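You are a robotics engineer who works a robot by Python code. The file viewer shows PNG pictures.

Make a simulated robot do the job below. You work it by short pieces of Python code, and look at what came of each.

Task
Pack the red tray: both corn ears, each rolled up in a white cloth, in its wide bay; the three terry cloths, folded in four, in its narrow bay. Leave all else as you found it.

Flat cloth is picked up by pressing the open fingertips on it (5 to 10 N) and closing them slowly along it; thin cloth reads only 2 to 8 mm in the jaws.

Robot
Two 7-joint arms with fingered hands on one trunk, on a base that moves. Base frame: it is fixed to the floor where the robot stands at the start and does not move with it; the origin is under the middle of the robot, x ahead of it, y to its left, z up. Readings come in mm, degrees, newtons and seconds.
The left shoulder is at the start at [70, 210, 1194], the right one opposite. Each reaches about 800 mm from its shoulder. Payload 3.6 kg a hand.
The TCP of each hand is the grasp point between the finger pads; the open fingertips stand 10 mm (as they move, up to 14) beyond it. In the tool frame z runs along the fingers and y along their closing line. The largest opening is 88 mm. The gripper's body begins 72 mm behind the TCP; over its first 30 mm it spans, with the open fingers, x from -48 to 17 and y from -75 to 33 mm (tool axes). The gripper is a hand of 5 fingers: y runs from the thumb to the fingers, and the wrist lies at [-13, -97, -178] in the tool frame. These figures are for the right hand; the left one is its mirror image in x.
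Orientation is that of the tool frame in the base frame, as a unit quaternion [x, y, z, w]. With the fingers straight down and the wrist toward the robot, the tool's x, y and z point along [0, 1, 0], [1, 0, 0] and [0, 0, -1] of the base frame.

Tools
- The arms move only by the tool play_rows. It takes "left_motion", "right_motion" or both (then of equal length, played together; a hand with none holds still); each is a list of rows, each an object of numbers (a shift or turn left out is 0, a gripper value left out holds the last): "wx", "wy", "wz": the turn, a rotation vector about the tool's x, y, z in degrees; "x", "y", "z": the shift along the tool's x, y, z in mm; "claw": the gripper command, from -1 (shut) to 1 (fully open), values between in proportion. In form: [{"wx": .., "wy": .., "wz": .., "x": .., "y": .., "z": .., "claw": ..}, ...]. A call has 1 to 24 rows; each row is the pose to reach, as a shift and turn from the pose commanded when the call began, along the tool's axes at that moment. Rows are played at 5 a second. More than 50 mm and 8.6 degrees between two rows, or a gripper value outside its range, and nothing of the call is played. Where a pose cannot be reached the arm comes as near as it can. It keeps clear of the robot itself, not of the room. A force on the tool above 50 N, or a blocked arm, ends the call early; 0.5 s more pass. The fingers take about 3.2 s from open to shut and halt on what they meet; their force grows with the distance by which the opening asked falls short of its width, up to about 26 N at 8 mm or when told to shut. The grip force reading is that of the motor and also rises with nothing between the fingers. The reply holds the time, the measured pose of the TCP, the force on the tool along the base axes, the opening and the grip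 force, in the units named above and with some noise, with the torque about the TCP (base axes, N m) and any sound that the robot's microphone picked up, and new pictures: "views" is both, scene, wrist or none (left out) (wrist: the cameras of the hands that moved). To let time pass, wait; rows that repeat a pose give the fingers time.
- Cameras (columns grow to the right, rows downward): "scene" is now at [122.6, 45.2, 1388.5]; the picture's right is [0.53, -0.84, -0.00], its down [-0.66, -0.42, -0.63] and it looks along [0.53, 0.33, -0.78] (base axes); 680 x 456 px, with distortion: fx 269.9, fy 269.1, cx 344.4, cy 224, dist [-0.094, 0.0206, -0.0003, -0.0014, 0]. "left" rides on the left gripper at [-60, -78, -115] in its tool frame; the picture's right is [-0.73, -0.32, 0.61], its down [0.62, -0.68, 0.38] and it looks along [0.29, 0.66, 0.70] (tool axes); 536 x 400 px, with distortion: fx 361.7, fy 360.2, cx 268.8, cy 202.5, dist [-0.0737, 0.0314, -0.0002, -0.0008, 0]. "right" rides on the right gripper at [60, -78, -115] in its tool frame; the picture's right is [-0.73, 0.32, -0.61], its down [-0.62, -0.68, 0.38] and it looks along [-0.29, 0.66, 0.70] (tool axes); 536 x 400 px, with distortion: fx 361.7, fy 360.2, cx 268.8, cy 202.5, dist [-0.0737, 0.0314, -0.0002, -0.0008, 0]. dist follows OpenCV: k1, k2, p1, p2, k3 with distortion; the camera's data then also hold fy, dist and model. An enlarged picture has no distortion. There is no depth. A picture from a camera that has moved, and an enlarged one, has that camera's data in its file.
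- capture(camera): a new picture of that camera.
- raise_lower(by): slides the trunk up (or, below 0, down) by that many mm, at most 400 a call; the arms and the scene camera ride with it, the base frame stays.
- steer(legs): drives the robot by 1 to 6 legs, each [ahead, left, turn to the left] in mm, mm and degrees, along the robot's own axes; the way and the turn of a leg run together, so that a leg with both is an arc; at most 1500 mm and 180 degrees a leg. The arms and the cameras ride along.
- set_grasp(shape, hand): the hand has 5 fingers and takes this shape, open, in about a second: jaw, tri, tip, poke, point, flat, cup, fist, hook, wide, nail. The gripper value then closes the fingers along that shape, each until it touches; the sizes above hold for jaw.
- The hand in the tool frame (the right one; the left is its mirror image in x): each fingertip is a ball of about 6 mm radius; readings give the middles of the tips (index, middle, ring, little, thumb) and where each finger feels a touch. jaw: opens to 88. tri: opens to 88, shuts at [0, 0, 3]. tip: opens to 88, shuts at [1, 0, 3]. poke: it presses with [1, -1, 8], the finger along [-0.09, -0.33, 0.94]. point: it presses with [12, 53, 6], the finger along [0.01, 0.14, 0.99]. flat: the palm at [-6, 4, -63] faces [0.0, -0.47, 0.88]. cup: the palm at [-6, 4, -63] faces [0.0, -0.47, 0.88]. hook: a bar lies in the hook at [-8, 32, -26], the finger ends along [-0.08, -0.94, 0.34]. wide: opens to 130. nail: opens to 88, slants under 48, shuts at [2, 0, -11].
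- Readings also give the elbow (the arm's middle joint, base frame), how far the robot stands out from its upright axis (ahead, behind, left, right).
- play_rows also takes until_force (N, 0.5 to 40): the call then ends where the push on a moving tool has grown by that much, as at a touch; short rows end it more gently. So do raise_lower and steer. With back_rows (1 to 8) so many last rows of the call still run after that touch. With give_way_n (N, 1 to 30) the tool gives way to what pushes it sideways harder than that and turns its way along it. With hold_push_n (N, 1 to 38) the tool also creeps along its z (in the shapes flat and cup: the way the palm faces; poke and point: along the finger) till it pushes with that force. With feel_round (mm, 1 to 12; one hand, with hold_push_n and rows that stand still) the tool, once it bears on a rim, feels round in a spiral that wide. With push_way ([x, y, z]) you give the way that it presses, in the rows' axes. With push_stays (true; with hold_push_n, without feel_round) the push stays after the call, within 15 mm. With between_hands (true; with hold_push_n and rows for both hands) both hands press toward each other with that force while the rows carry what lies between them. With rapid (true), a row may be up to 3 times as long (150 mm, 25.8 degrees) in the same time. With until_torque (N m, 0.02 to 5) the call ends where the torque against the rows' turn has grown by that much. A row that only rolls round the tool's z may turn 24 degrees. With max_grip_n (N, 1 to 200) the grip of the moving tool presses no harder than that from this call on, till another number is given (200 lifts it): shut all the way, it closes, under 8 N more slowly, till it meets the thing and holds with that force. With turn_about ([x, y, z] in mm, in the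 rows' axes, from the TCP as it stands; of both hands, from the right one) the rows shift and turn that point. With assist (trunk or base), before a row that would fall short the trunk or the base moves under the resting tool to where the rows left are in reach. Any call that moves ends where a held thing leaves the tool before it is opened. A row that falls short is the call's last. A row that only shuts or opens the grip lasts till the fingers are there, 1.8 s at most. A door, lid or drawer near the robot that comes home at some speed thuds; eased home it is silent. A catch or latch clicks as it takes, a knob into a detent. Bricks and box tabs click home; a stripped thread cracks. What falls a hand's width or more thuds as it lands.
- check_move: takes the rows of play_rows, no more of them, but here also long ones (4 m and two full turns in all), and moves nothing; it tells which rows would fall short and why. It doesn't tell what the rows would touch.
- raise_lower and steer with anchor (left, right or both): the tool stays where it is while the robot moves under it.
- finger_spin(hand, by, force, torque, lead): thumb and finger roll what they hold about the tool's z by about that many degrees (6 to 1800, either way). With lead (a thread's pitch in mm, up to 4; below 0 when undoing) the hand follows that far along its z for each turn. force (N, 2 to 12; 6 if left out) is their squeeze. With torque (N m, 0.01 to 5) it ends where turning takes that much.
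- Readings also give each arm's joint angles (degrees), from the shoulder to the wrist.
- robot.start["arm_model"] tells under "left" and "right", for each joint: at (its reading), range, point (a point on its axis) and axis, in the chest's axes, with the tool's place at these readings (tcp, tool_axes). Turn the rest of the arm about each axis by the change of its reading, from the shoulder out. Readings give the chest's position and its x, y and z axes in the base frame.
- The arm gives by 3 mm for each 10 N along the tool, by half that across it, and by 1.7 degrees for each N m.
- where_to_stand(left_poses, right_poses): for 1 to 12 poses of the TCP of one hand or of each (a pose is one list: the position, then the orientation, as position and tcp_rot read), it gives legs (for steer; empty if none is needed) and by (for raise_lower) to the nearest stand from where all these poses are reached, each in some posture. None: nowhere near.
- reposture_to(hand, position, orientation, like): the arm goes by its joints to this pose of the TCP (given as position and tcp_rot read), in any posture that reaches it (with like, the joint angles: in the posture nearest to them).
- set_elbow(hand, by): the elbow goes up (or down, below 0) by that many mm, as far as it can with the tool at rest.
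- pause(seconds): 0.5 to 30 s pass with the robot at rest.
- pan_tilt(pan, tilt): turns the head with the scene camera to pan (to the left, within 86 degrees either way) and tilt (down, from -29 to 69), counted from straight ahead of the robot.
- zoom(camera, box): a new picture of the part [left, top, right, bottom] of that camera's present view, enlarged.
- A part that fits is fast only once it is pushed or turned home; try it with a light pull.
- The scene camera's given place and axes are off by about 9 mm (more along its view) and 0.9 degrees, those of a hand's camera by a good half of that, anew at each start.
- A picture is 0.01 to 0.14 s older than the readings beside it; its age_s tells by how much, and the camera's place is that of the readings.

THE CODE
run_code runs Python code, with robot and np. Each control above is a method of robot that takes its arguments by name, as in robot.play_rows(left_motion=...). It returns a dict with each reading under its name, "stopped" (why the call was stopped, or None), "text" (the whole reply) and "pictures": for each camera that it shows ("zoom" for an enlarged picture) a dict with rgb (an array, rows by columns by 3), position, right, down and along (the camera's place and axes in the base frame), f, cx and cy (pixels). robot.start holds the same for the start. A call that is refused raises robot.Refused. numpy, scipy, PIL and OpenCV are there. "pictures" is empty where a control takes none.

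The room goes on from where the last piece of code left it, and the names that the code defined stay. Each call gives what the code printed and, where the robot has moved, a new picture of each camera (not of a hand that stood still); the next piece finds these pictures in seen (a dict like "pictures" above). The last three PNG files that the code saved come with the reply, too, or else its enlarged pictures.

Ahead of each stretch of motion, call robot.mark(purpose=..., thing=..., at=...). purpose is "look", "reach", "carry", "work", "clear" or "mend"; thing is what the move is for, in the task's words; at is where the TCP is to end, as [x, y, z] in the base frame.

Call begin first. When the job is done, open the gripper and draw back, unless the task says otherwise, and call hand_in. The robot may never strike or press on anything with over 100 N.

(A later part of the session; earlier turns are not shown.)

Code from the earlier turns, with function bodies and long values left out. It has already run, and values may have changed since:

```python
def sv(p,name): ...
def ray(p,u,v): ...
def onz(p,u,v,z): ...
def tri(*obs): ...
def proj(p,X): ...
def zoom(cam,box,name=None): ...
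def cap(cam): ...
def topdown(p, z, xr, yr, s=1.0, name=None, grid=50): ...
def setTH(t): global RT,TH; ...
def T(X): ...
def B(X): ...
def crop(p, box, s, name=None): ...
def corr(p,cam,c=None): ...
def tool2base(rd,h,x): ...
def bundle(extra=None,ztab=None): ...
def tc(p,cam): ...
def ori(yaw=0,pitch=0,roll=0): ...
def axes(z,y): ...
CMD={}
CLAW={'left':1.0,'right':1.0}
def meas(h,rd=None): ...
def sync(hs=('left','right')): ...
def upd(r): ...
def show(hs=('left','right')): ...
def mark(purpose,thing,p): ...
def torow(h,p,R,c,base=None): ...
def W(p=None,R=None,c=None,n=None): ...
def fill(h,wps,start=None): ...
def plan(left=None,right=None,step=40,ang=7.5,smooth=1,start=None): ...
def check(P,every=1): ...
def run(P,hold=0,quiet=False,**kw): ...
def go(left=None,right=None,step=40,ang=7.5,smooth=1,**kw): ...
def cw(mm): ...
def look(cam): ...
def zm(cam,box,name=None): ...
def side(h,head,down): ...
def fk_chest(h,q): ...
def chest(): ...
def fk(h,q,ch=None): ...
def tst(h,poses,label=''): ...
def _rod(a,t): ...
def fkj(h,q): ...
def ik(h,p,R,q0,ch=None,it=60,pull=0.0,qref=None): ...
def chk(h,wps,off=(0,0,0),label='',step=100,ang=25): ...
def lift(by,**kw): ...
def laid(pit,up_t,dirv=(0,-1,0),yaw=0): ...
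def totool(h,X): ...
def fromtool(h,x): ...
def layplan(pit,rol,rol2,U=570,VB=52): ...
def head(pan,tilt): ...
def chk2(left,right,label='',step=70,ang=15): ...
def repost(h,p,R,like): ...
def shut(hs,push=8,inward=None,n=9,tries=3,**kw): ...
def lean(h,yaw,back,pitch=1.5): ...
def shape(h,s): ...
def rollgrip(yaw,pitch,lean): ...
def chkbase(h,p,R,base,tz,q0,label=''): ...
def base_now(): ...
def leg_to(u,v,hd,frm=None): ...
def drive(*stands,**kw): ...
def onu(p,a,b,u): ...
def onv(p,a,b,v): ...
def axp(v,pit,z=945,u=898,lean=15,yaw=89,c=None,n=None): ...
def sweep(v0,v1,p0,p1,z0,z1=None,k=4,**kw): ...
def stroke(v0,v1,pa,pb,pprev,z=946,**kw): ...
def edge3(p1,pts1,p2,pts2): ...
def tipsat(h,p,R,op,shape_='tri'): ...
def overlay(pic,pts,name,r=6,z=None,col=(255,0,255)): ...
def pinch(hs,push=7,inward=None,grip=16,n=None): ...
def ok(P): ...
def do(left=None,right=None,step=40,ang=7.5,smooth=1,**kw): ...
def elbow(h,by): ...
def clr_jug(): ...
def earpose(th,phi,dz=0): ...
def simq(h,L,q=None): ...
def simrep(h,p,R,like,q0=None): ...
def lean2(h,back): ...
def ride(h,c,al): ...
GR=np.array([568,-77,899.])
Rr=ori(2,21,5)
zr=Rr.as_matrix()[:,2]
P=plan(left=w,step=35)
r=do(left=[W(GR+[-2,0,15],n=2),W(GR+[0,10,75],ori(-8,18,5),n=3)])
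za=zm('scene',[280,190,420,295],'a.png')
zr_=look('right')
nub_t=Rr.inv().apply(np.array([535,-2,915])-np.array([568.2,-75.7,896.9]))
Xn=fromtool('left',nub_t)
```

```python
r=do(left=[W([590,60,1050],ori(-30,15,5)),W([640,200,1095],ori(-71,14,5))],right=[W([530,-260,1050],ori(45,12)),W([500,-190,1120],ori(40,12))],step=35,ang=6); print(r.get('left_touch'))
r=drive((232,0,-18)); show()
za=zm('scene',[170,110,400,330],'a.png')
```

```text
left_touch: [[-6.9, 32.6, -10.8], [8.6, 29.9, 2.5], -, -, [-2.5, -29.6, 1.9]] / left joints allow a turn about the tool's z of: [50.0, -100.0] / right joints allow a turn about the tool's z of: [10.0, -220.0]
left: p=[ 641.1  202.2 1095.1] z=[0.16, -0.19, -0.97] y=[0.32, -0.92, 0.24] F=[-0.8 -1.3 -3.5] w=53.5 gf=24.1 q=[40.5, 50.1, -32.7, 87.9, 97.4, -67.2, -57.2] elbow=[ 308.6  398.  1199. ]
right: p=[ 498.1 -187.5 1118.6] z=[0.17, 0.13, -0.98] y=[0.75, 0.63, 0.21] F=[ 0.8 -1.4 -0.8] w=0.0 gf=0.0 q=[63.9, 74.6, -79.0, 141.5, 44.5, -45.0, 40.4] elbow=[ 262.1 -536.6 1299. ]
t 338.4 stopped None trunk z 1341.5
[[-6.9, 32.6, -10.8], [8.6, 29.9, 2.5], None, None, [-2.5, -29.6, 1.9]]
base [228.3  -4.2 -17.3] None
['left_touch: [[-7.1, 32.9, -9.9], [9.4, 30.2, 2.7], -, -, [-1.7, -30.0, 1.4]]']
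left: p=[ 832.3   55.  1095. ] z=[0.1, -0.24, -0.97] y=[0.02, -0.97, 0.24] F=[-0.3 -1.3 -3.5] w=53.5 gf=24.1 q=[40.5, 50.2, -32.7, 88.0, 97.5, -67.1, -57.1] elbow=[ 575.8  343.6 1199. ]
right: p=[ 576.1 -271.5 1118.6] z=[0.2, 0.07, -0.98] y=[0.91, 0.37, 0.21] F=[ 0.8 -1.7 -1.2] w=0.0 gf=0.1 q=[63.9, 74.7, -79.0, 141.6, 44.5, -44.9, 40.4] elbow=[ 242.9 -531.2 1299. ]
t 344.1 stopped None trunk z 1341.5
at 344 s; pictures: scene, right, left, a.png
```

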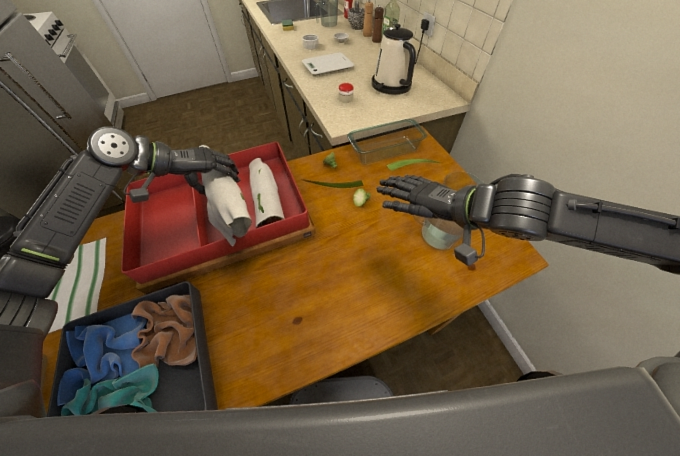

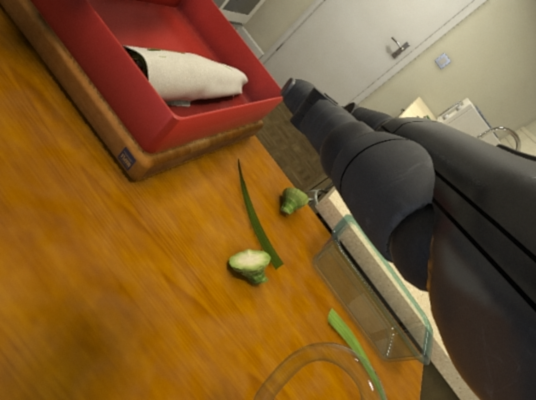

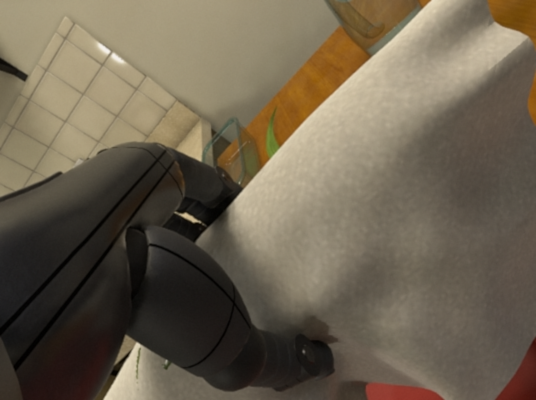

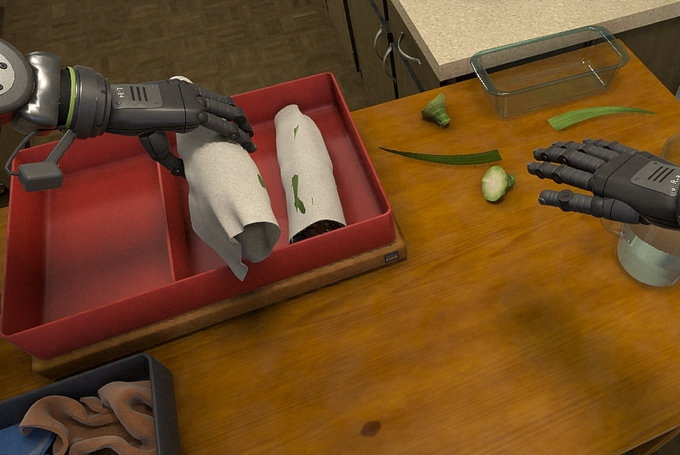

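```python
print([onu(za,258,240,u) for u in (700,715,730)], 'roll1 left side',onz(za,289,240,935),onz(za,277,150,935))
r=lift(-60,anchor='both')
Rp=ori(-89,14,5)
r=do(left=[W([924,48,1080],Rp),W([925,42,1020],n=3)],step=30)
za=zm('scene',[170,110,340,270],'a.png')
```

```text
[array([ 700. ,   31. , 1096.6]), array([ 715. ,   34.5, 1077.9]), array([ 730. ,   37.9, 1059.2])] roll1 left side [814.   21.7 935. ] [987.5   6.2 935. ]
left_touch: [[-6.7, 33.1, -10.1], [8.5, 30.1, 3.3], -, -, [-2.0, -30.8, 0.6]] / left joints allow a turn about the tool's z of: [10.0, -180.0]
left: p=[ 925.1   40.5 1019.9] z=[0.09, -0.24, -0.97] y=[0.02, -0.97, 0.24] F=[-0.9 -0.7 -3. ] w=53.5 gf=23.8 q=[60.3, 36.6, -45.7, 50.8, 103.1, -70.6, -75.8] elbow=[ 634.4  263.  1172. ]
t 348.8 stopped None trunk z 1282.1
at 349 s; pictures: scene, left, a.png
```

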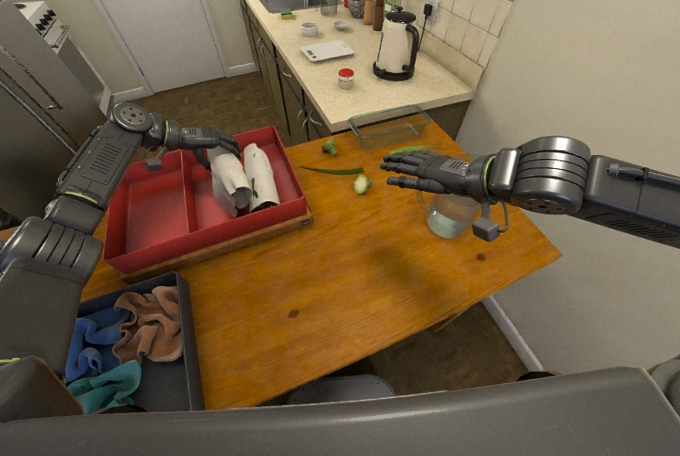

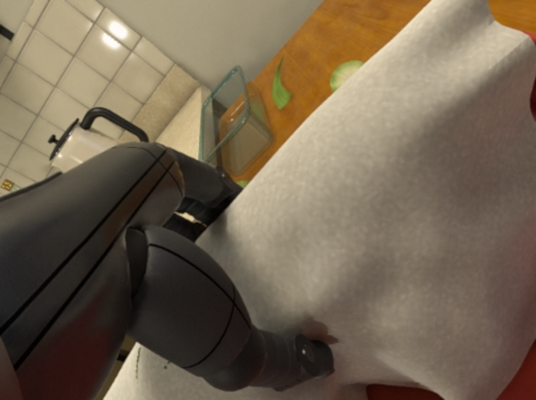

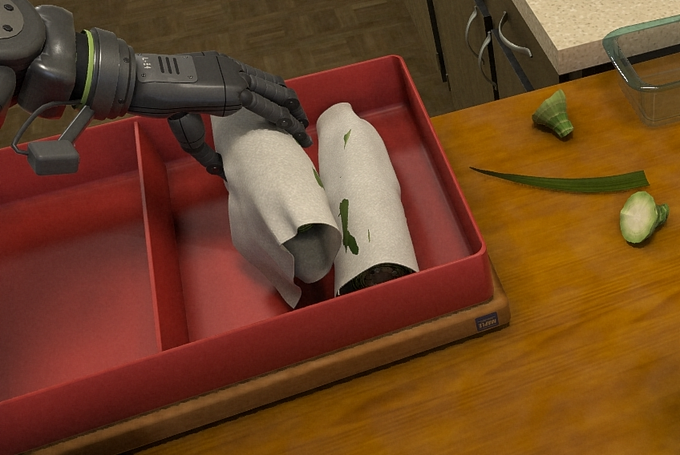

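```python
Rp=ori(-94,14,5)
r=do(left=[W([925,48,1000],ori(-91,14,5)),W([925,76,974],Rp),W([925,97,957])],step=15)
r=do(left=[W([925,99,941])],step=5,until_force=6)
za=zm('scene',[170,120,320,250],'a.png')
```

```text
left_touch: [[-7.3, 33.0, -10.8], [9.3, 29.2, 1.6], -, -, [-2.3, -30.3, 1.0]] / left joints allow a turn about the tool's z of: [0.0, -190.0]
left: p=[925.6  95.5 956.7] z=[0.07, -0.25, -0.97] y=[-0.07, -0.97, 0.24] F=[-1.  -1.1 -3.9] w=53.4 gf=24.6 q=[62.2, 31.0, -43.6, 24.7, 104.7, -79.5, -100.3] elbow=[ 642.8  233.7 1174. ]
t 350.8 stopped None trunk z 1282.1
left_touch: [[-7.0, 33.1, -11.1], [9.6, 30.4, 2.2], -, -, [-2.3, -28.6, 1.0]] / left joints allow a turn about the tool's z of: [0.0, -50.0]
left: p=[924.1  97.4 943.3] z=[0.07, -0.25, -0.97] y=[-0.07, -0.97, 0.24] F=[ 0.6 -0.9  2. ] w=53.2 gf=24.0 q=[65.4, 27.8, -49.7, 14.4, 110.1, -79.7, -106.8] elbow=[ 649.6  213.2 1182. ]
t 352.3 stopped None trunk z 1282.1
at 352 s; pictures: scene, left, a.png
```

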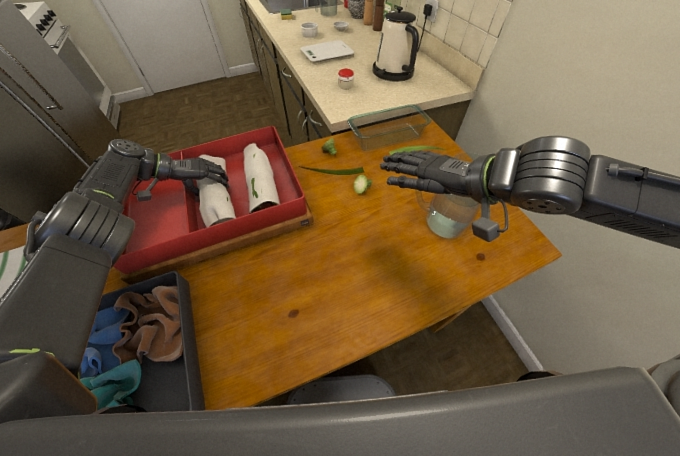

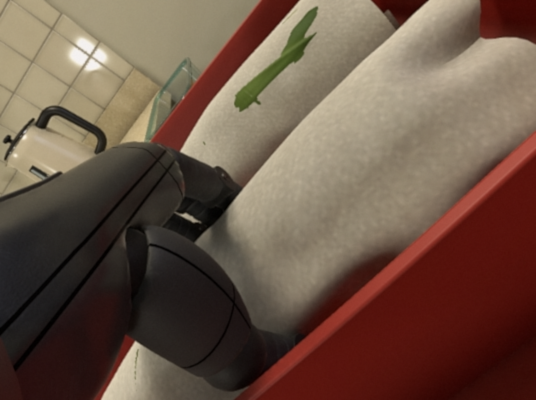

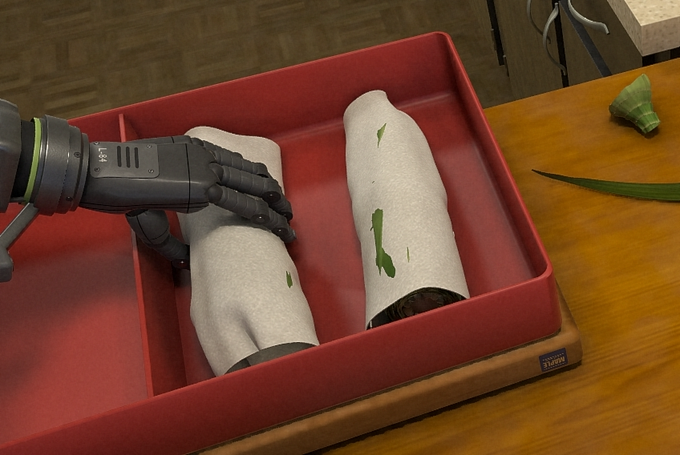

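```python
p,R=CMD['left']
mark('clear','second rolled ear',[720,230,1060])
r=do(left=[W(p+[0,0,2],c=cw(73),n=1)],hold=3,quiet=True,max_grip_n=200)
r=do(left=[W(p+[-5,10,70],n=4),W([830,170,1050],ori(-80,12)),W([690,240,1065],ori(-65,10))],step=40)
za=zm('scene',[170,120,320,250],'a.png')
```

```text
left_mean force: [-0.41, -0.89, -0.33] / right_mean force: [1.14, -0.73, -1.24] / left joints allow a turn about the tool's z of: [0.0, -50.0]
left joints allow a turn about the tool's z of: [60.0, -70.0]
left: p=[ 689.1  237.9 1065.3] z=[0.08, -0.16, -0.98] y=[0.42, -0.89, 0.18] F=[-0.6 -0.6  0. ] w=71.4 gf=0.0 q=[40.5, 110.6, -64.4, 121.5, 143.0, -31.3, -70.0] elbow=[ 407.7  471.2 1353. ]
t 356.5 stopped None trunk z 1281.3
at 357 s; pictures: scene, left, a.png
```

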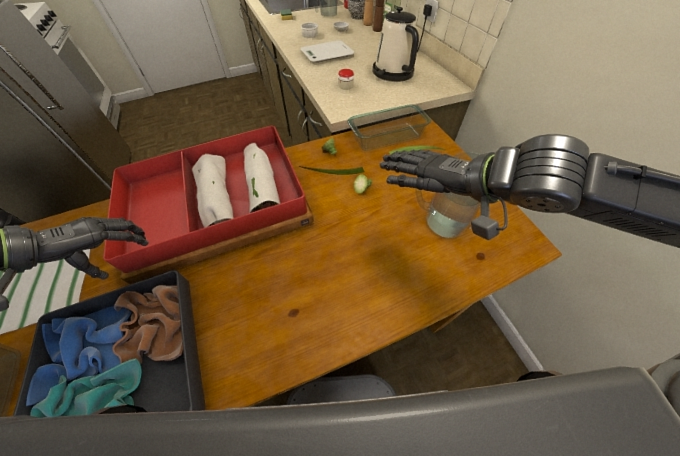

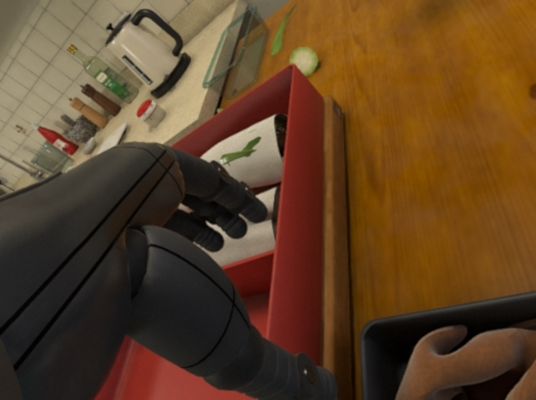

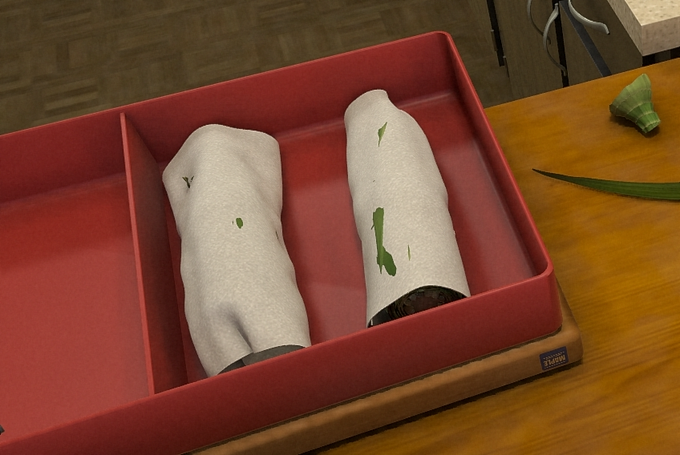

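```python
T1=zm('scene',[20,270,210,420],'a.png')
mark('reach','terry cloth in the bin',[540,230,960])
r=lift(65,anchor='both')
r=drive((85,-10,0)); show()
T2=zm('scene',[105,190,265,325],'b.png')
```

```text
base [ 86.4 -10.9  -0.2] None
[]
left: p=[ 453.1  358.3 1064.9] z=[0.12, -0.13, -0.98] y=[0.66, -0.73, 0.18] F=[-0.8 -0.9  0.3] w=71.4 gf=0.1 q=[41.0, 103.9, -73.8, 117.7, 143.6, -25.6, -78.1] elbow=[ 134.9  505.3 1385. ]
right: p=[ 495.4 -162.3 1118.5] z=[0.17, 0.12, -0.98] y=[0.76, 0.62, 0.21] F=[ 0.5 -1.7 -1.6] w=0.0 gf=0.1 q=[63.1, 74.4, -78.8, 141.0, 44.2, -44.7, 40.2] elbow=[ 254.4 -508.5 1300. ]
t 360.3 stopped None trunk z 1344.2
at 360 s; pictures: scene, right, left, a.png, b.png
```

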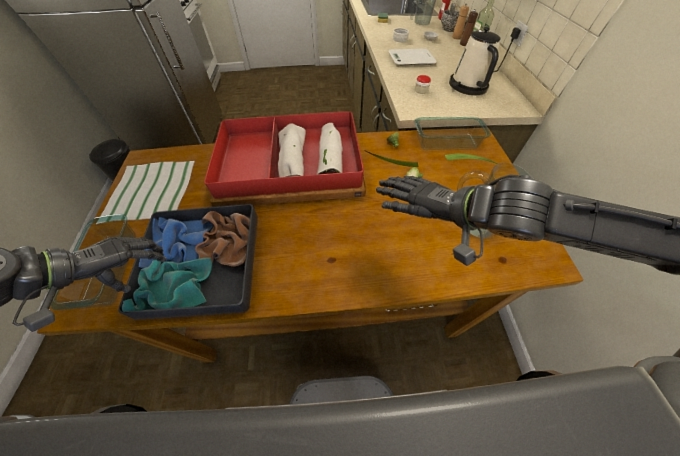

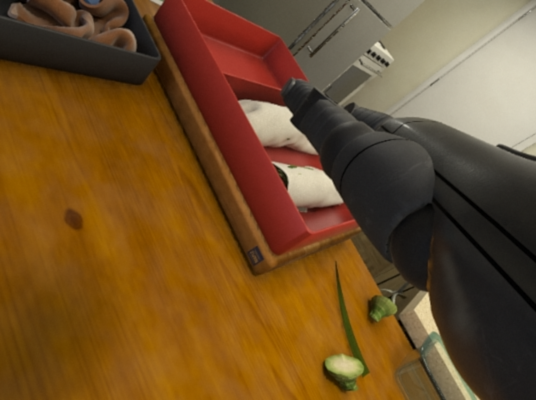

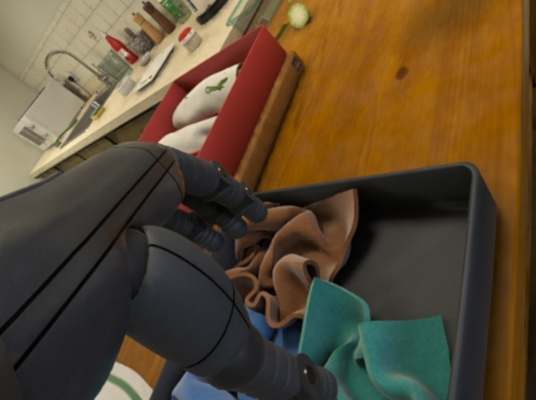

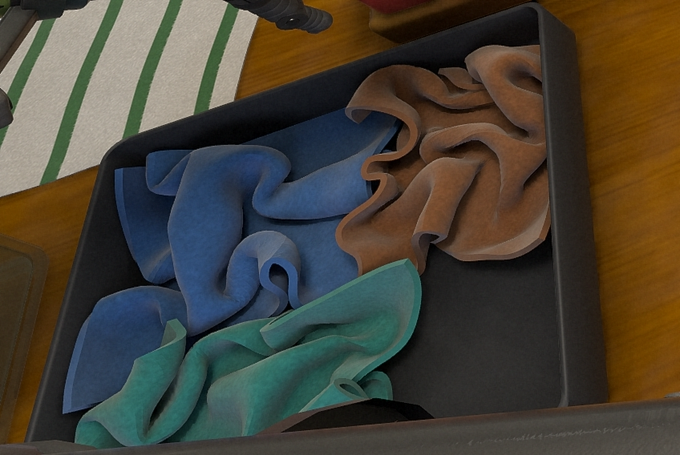

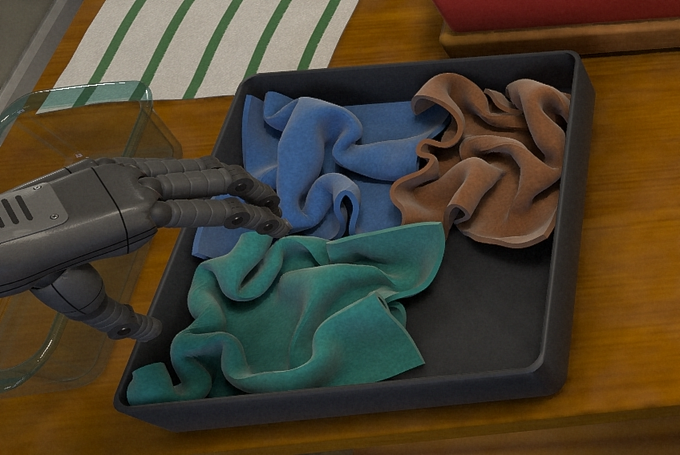

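```python
zl=zm('left',[270,240,490,400],'a.png')
zs=zm('scene',[165,245,235,315],'b.png')
```

```text
at 360 s; pictures: a.png, b.png
```

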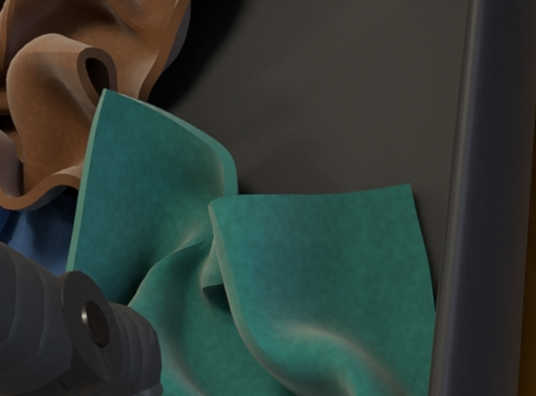

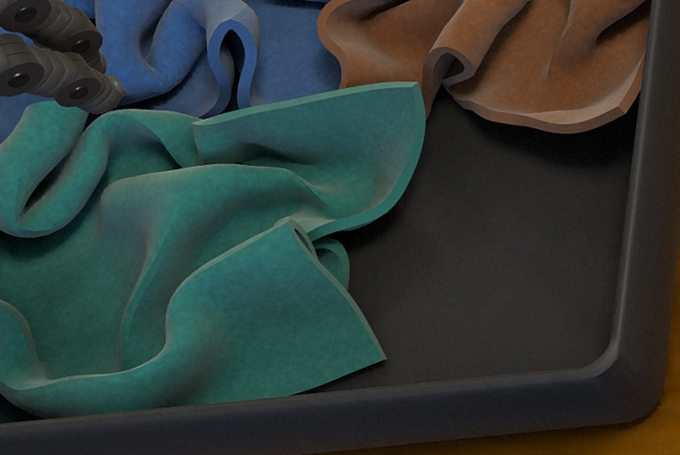

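```python
print('G1',tri((zs,418,82),(zl,105,90),(T1,410,260)),'G2',tri((zs,386,359),(zl,411,184)),'pleat',tri((zs,291,218),(zl,210,202)))
print('G1 left edge',edge3(zs,[(350,89),(280,103),(200,122)],zl,[(105,90),(88,150),(78,210),(68,275)]))
print('G1 right edge',edge3(zs,[(425,120),(415,170),(385,212),(345,229)],zl,[(105,90),(160,112),(215,140),(236,165),(238,195)]))
print('G2 edges',edge3(zs,[(360,310),(335,278)],zl,[(411,184),(330,193),(260,195),(212,200)]),edge3(zs,[(345,375),(305,390)],zl,[(411,184),(425,250),(436,315)]))
print('floor?',tri((zs,615,345),(zl,0,0)) if False else '')
```

```text
G1 (array([557.8, 305.6, 915.8]), [0.1, 2.5, 2.4]) G2 (array([455.5, 313.2, 876.4]), [1.1, 1.1]) pleat (array([499.2, 340.9, 920.4]), [0.9, 0.9])
G1 left edge [(array([549.5, 325.7, 928.6]), 0.1), (array([542.4, 349.3, 933.8]), 0.0), (array([533. , 375. , 939.8]), 0.0)]
G1 right edge [(array([547.8, 306.7, 900.6]), 0.1), (array([529.4, 310.9, 891.3]), 0.1), (array([515.6, 324.1, 882.2]), 0.0), (array([503.8, 331.4, 897.1]), 1.2)]
G2 edges [(array([470.9, 321.7, 888.2]), 0.1), (array([480.1, 328.2, 900.4]), 0.1)] [(array([452.8, 333.2, 866.1]), 0.0), (array([448.6, 349.1, 863.8]), 0.0)]
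floor?
at 360 s; pictures: none, as the robot has not moved
```

```python
G=np.array([549,321,912.]); Rg=ori(5,0)
for like in ([15,45,-30,110,20,-50,20],[0,60,-20,110,50,-50,10]):
    q=simrep('left',G+[0,0,70],Rg,like)
P=plan(left=[W(G+[0,0,70],Rg)]); print(ok(P),*[f'{q} {e:.0f}' for q,e,_ in simq('left',P['left'])[::2]],sep='\n')
```

```text
left [ -0.7  55.2 -14.5 115.8  29.9 -63.   39.3] 0.0 elbow [ 186.   448.3 1162.5]
   [[452, 358, 1066], [455, 317, 1046], [462, 291, 1025], [478, 277, 1007], [502, 274, 994], [529, 287, 986], [549, 321, 982]]
left [ -1.1  54.2 -13.5 115.8  29.8 -63.5  38.3] 0.0 elbow [ 184.6  445.4 1158.5]
   [[452, 358, 1066], [455, 316, 1046], [463, 289, 1025], [479, 274, 1008], [504, 271, 994], [530, 285, 986], [549, 321, 982]]
True
[ 33.7 102.  -67.8 118.7 133.9 -18.5 -63.5] 0
[  5.5  99.  -42.  120.3  73.3 -10.8   7.8] 0
[ 15.4  88.3 -47.1 120.3  42.9 -27.8  42.5] 0
[ 17.6  77.1 -45.3 117.9  33.9 -45.1  54.6] 0
at 360 s; pictures: scene
```

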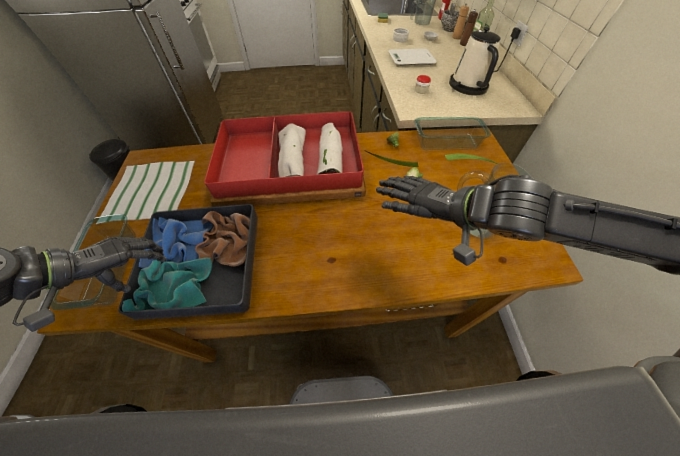

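```python
mark('reach','green terry cloth, by a corner',G)
shape('left','tri'); shape('right','tri'); sync()
repost('left',G+[0,0,70],Rg,q)
r=do(left=[W(G+[0,0,35],c=cw(36),n=8)],quiet=True)
zl=zm('left',[180,200,440,395],'a.png')
```

```text
left tri [[-6.6, 46.2, 3.2], [7.1, 50.0, 3.1], [21.2, -5.7, -42.4], [30.8, -7.3, -46.6], [1.7, -50.5, 1.0]] 86.8
right tri [[6.8, 50.4, 2.0], [-7.3, 50.6, 3.8], [-21.0, -6.7, -43.5], [-32.4, -7.3, -45.2], [6.4, -44.1, 2.9]] 84.0
left: p=[549.4 321.  982.9] z=[-0.0, -0.0, -1.0] y=[1.0, 0.09, -0.0] F=[-0.4 -0.2  0. ] w=87.0 gf=0.2 q=[-1.4, 54.1, -12.8, 116.0, 30.1, -63.7, 38.1] elbow=[ 182.7  445.4 1158. ]
t 364.6 stopped None trunk z 1343.8
left joints allow a turn about the tool's z of: [190.0, -30.0]
at 367 s; pictures: scene, right, left, a.png
```

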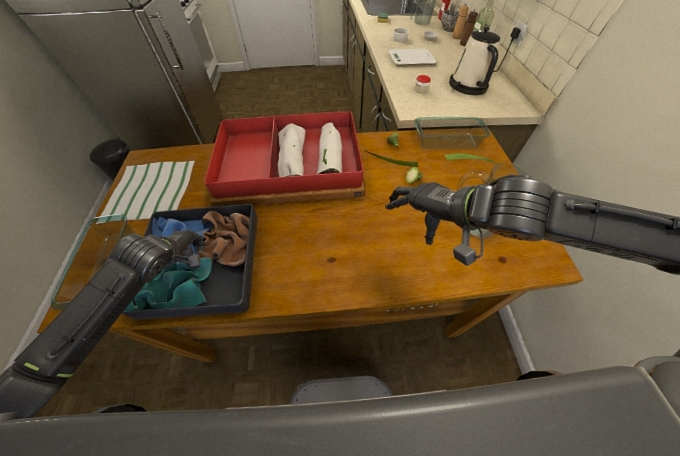

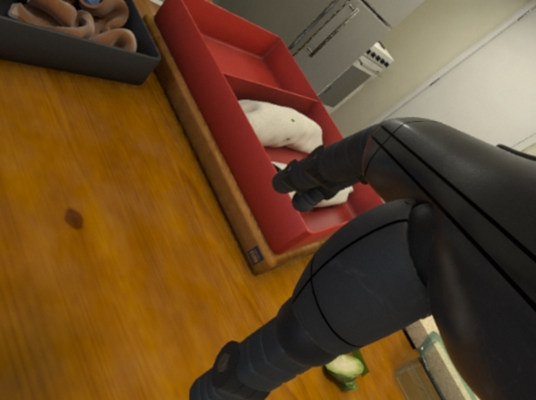

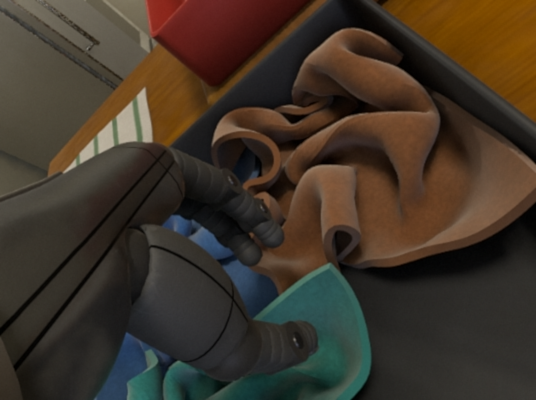

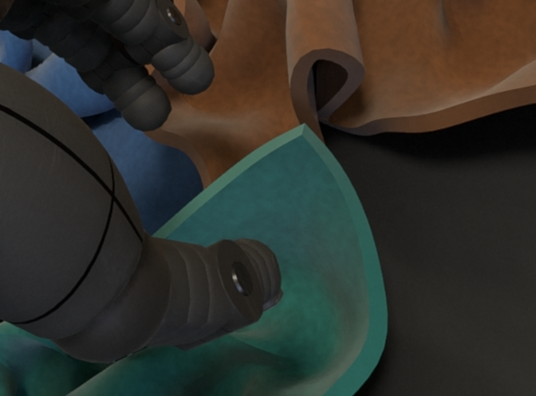

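```python
show()
print(CMD)
print(CLAW)
pl=look('left'); sv(pl,'l.png') if False else None
import inspect
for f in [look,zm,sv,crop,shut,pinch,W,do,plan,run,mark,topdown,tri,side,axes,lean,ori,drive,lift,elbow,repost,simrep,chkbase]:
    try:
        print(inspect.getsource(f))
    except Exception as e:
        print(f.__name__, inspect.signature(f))
```

```text
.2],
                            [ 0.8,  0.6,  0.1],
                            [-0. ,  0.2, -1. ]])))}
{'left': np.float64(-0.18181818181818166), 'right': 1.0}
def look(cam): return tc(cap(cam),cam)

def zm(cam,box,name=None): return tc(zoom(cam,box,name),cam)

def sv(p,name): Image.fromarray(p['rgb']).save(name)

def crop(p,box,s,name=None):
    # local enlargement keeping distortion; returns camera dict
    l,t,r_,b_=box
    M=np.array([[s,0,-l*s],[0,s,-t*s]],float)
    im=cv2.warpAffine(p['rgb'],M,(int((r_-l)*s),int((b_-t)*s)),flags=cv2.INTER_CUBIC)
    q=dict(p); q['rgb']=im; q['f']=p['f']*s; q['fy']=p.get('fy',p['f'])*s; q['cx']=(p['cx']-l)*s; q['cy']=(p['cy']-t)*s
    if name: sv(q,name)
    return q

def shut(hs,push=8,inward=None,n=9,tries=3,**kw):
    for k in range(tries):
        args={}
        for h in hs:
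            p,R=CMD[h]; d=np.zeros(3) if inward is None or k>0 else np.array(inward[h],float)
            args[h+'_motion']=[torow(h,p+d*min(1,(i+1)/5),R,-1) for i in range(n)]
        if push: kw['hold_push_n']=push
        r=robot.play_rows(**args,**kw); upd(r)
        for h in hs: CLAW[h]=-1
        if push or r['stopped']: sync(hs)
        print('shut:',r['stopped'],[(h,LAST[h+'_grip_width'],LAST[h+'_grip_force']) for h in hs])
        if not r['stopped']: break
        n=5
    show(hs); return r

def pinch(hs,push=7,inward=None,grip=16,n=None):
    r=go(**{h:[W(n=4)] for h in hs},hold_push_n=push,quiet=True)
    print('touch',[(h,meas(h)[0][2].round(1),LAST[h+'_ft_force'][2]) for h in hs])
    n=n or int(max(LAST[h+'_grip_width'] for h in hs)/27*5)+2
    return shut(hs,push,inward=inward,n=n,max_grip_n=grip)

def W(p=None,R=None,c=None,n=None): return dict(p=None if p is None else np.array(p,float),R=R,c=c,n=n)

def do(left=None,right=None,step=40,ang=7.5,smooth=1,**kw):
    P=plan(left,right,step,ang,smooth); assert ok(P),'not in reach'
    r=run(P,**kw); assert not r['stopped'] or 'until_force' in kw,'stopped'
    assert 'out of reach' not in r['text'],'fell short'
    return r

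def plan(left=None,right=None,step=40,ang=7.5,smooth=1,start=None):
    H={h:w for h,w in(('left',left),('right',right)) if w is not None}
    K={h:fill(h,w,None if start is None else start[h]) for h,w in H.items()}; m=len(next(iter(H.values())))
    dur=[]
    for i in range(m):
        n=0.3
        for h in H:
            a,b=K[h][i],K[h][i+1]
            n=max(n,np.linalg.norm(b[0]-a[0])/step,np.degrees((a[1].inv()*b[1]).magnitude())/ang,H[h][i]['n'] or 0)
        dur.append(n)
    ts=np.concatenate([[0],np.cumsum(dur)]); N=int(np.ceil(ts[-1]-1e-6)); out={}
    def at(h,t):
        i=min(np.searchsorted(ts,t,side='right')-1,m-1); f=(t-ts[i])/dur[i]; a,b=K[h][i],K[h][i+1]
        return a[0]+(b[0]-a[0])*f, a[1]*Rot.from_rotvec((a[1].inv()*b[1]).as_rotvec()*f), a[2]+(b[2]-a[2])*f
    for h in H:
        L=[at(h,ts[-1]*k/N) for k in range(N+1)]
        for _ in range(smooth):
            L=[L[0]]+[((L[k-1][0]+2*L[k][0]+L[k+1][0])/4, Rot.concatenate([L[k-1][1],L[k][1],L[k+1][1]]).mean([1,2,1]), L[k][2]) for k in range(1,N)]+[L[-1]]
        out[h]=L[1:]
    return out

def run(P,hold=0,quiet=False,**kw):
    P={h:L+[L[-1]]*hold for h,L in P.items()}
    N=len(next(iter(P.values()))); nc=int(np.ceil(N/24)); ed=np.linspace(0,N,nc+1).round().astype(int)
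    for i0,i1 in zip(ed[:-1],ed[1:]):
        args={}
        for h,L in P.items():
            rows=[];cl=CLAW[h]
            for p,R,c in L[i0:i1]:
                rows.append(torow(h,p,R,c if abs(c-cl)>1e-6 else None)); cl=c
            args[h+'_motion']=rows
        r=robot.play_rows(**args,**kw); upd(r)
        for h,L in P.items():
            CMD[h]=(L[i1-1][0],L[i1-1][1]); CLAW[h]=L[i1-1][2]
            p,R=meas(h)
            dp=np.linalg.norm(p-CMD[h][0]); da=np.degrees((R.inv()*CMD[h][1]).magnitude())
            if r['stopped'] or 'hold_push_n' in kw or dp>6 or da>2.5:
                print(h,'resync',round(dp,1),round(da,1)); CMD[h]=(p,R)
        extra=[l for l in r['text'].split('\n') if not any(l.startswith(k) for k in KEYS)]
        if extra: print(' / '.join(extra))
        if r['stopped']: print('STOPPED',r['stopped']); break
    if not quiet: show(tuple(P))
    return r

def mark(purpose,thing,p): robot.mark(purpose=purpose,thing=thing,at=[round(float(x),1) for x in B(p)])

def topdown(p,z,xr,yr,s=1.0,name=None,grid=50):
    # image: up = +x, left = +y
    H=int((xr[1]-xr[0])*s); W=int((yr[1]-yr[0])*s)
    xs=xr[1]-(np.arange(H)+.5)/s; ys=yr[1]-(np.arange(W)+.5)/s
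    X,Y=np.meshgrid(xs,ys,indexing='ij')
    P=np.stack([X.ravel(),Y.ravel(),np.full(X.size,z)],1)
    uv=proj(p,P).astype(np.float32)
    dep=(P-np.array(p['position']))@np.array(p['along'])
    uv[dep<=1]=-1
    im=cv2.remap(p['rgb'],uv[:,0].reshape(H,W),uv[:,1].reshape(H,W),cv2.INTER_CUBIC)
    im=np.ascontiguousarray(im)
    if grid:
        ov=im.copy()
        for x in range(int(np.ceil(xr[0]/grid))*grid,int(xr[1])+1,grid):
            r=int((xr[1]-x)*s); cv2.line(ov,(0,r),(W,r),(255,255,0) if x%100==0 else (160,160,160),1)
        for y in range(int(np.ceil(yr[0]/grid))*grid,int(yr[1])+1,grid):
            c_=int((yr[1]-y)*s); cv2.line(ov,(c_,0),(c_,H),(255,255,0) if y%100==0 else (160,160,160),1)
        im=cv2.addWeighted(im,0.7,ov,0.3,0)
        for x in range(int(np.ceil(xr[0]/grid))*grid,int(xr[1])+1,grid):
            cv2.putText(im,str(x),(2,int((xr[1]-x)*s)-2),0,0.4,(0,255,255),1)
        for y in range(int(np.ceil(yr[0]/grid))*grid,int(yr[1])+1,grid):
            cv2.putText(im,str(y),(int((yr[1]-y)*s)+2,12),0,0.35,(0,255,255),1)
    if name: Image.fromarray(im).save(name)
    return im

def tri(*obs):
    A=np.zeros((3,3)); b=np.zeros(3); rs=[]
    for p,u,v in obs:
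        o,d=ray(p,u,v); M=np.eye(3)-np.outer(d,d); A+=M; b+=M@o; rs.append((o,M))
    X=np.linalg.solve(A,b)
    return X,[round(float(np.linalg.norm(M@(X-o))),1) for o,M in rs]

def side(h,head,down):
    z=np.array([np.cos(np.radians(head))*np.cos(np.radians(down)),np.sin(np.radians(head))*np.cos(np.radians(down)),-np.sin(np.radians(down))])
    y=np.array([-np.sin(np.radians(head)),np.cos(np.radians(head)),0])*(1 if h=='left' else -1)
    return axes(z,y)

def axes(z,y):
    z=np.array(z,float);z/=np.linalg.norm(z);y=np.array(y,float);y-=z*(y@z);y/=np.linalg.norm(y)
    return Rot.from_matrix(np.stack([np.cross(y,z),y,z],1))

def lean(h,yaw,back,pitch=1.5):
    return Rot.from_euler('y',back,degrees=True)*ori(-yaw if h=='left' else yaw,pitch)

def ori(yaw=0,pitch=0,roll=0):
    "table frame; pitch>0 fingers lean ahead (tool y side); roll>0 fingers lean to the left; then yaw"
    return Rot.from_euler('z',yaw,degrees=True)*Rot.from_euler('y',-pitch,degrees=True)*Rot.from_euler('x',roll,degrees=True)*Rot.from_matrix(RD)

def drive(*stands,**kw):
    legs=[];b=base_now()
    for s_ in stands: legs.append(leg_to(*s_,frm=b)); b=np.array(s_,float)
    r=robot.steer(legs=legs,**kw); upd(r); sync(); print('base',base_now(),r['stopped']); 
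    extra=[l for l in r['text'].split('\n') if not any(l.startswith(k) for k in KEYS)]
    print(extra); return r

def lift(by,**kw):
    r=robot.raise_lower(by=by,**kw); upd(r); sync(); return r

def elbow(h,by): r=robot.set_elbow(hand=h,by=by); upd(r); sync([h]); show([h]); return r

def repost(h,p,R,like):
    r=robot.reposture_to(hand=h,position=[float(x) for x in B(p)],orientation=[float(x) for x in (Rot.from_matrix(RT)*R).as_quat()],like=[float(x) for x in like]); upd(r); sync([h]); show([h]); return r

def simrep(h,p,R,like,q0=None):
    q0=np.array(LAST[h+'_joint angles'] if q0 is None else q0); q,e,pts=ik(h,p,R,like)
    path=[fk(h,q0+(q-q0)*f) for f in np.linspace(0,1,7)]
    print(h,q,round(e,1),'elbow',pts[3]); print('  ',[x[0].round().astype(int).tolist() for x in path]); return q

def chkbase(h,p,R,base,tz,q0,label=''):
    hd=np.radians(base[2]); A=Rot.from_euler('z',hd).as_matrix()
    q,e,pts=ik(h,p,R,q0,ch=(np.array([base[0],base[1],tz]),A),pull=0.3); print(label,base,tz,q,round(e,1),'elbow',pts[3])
at 367 s; pictures: none, as the robot has not moved
```

```python
show()
pl=look('left'); sv(pl,'l.png')
ps=look('scene'); sv(ps,'s.png')
pz=zm('scene',[105,190,265,325],'z.png')
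print(meas('left')[0],meas('right')[0])
```

```text
left: p=[548.9 321.4 946.4] z=[0.0, -0.0, -1.0] y=[1.0, 0.08, 0.0] F=[-0.  -0.4 -0.1] w=34.3 gf=0.2 q=[-2.5, 51.2, -15.0, 111.2, 26.6, -58.8, 37.0] elbow=[ 178.5  434.1 1145. ]
right: p=[ 494.8 -163.  1118.7] z=[0.17, 0.12, -0.98] y=[0.76, 0.62, 0.21] F=[ 1.  -1.1 -1.5] w=85.9 gf=0.0 q=[63.2, 74.4, -78.8, 141.1, 44.2, -44.7, 40.2] elbow=[ 254.4 -508.5 1300. ]
t 367.5 stopped None trunk z 1343.8
[548.9 321.4 946.4] [ 494.8 -163.  1118.7]
at 367 s; pictures: l.png, s.png, z.png
```

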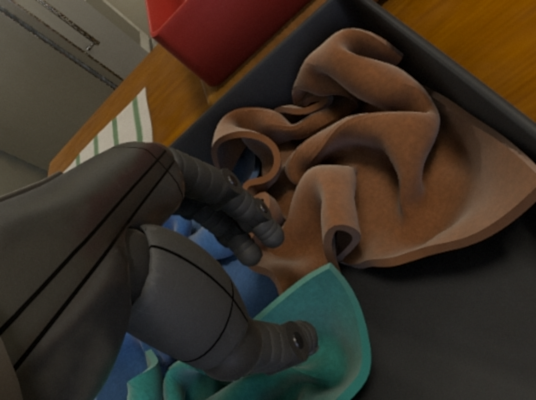

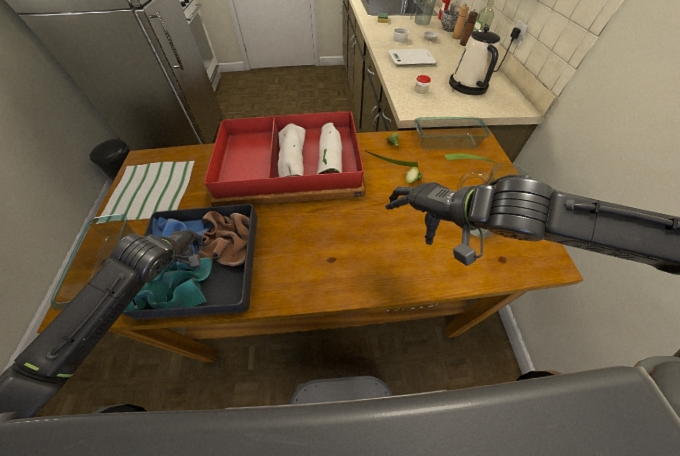

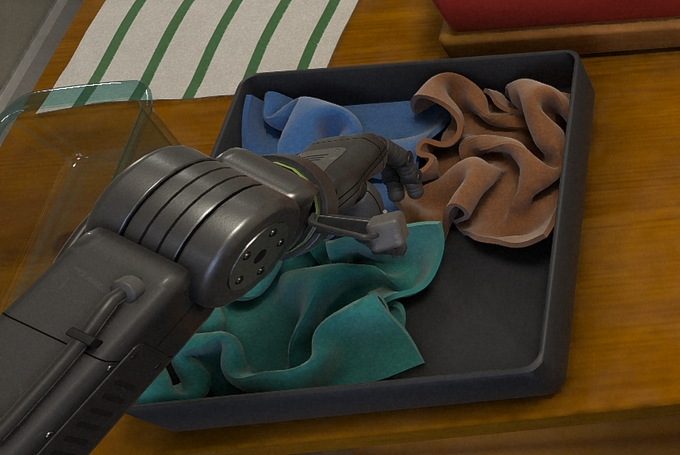

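```python
G=np.array([549,321,910.])
mark('reach','green terry cloth',G)
do(left=[W(G,Rg,n=3)])
r=shut(['left'],0,n=8,max_grip_n=16)
pl=look('left'); sv(pl,'l.png')
pz=zm('scene',[135,210,245,300],'z.png')
```

```text
left joints allow a turn about the tool's z of: [190.0, -40.0]
left: p=[548.9 321.2 909.1] z=[-0.0, 0.01, -1.0] y=[1.0, 0.08, -0.0] F=[-0.1 -0.4  0.1] w=34.3 gf=0.0 q=[-2.6, 47.7, -17.4, 105.7, 22.9, -54.3, 35.9] elbow=[ 176.9  421.  1130. ]
t 368.5 stopped None trunk z 1343.8
shut: None [('left', 0.0, 15.9)]
left: p=[549.  321.4 909.2] z=[-0.0, 0.01, -1.0] y=[1.0, 0.09, -0.0] F=[-0.  -0.5  0. ] w=0.0 gf=15.9 q=[-2.6, 47.7, -17.4, 105.7, 22.9, -54.3, 35.9] elbow=[ 176.9  421.  1130. ]
t 371.9 stopped None trunk z 1343.8
at 372 s; pictures: scene, left, l.png, z.png
```

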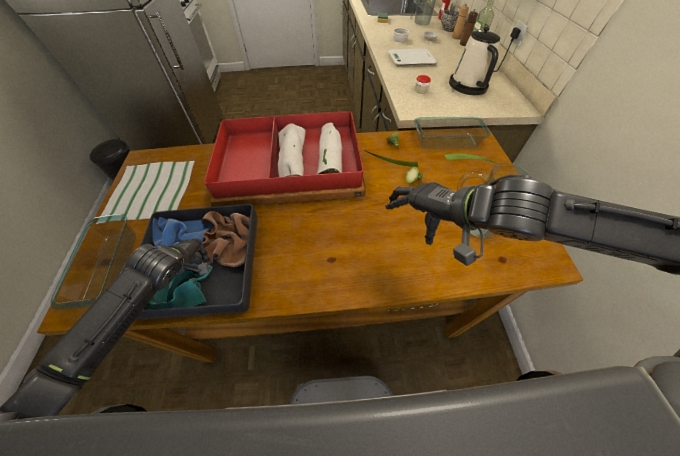

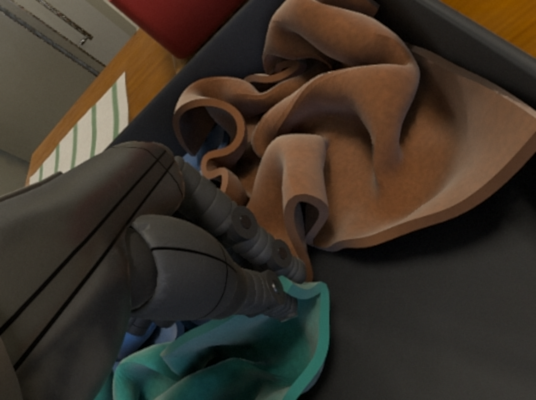

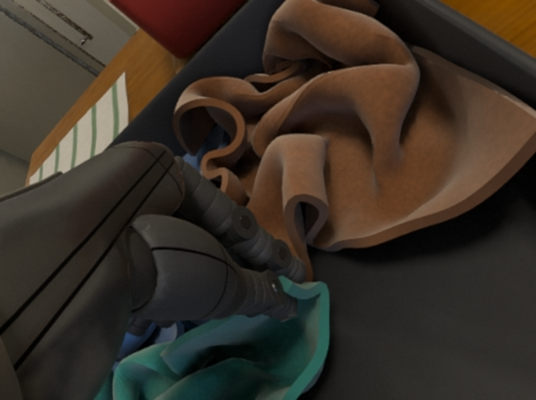

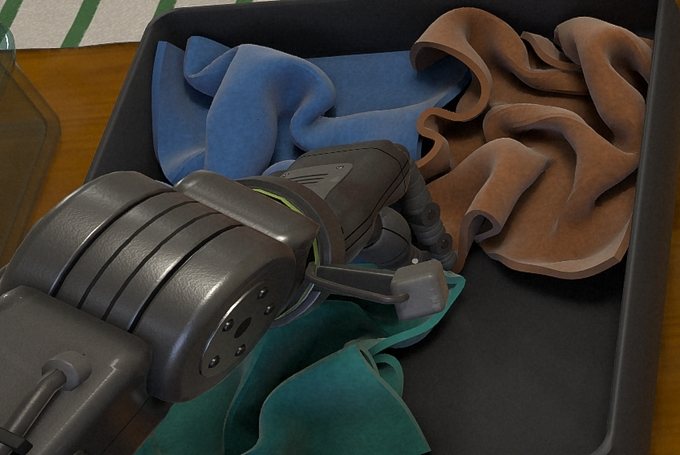

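```python
H1=np.array([575,300,1200.])
mark('carry','green terry cloth',H1)
do(left=[W([548,325,960]),W(H1,ori(-5,35))],step=30)
pl=look('left'); sv(pl,'l.png')
ps=look('scene'); sv(ps,'s.png')
```

```text
left joints allow a turn about the tool's z of: [30.0, -30.0]
left: p=[ 574.6  299.2 1199.8] z=[0.57, -0.05, -0.82] y=[0.82, -0.07, 0.57] F=[ 0.5 -2.5  0.3] w=0.0 gf=15.6 q=[-12.6, 61.3, 14.1, 137.2, 28.0, -49.5, 41.1] elbow=[ 155.9  472.5 1200. ]
t 374.5 stopped None trunk z 1344.1
at 375 s; pictures: scene, left, l.png, s.png
```

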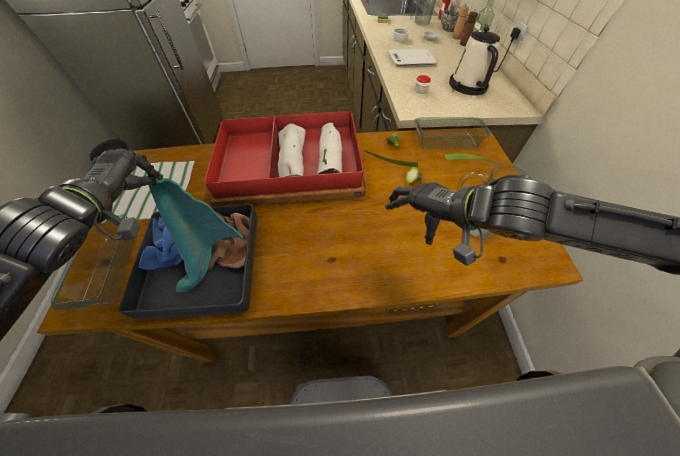

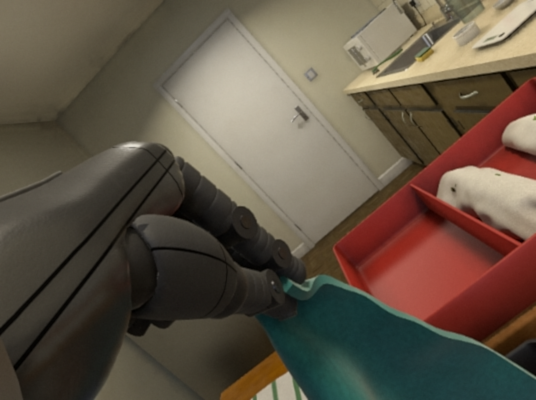

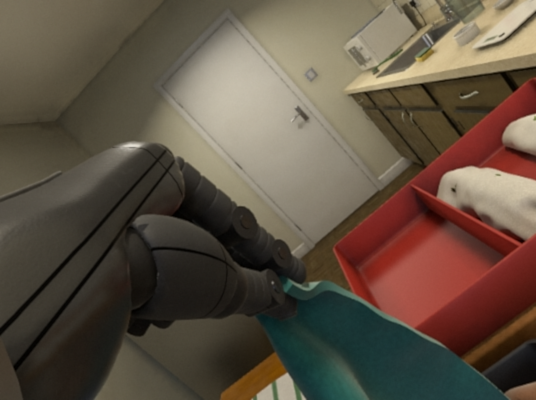

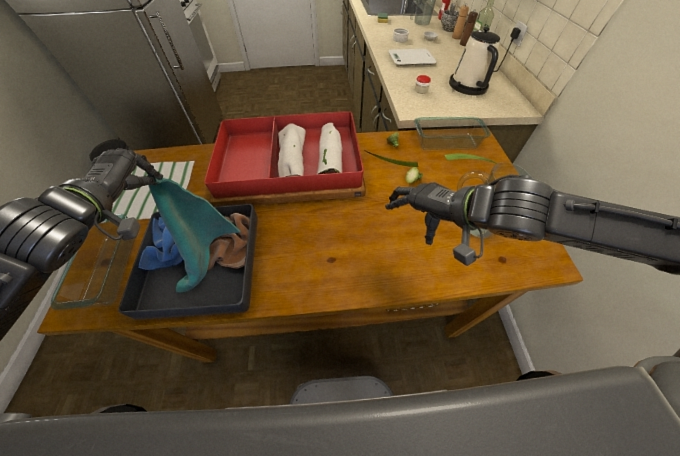

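```python
pz=zm('scene',[120,160,280,310],'z.png')
pr=look('right'); sv(pr,'r.png')
```

```text
at 378 s; pictures: z.png, r.png
```

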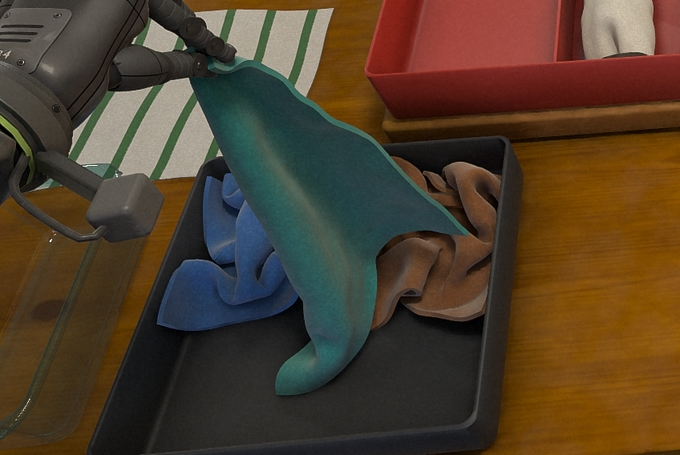

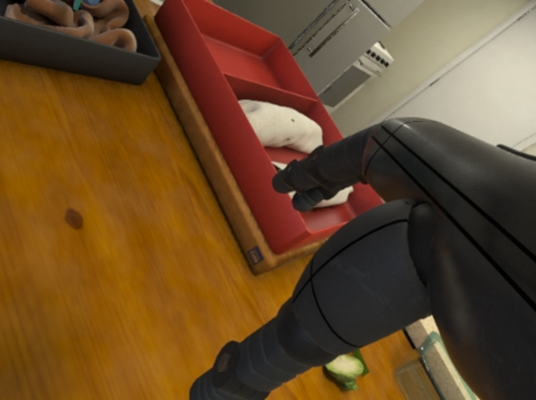

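```python
H2=np.array([610,70,1275.])
L=[W([575,270,1290],ori(-8,52)),W([590,170,1305],ori(-12,55)),W(H2,ori(-15,55))]
P=plan(left=L,step=25); print(ok(P)); simq('left',P['left'])
```

```text
CHECK 13 ['left hand would fall short: row 6, 7, 8 (row 6: joint 4 at its end (1 is at the shoulder); short by 12.0 mm and 1.0 degrees; another posture of the arm reaches the last pose; with assist the robot looks for a place from which the rows are in reach)']
False
at 379 s; pictures: scene
```

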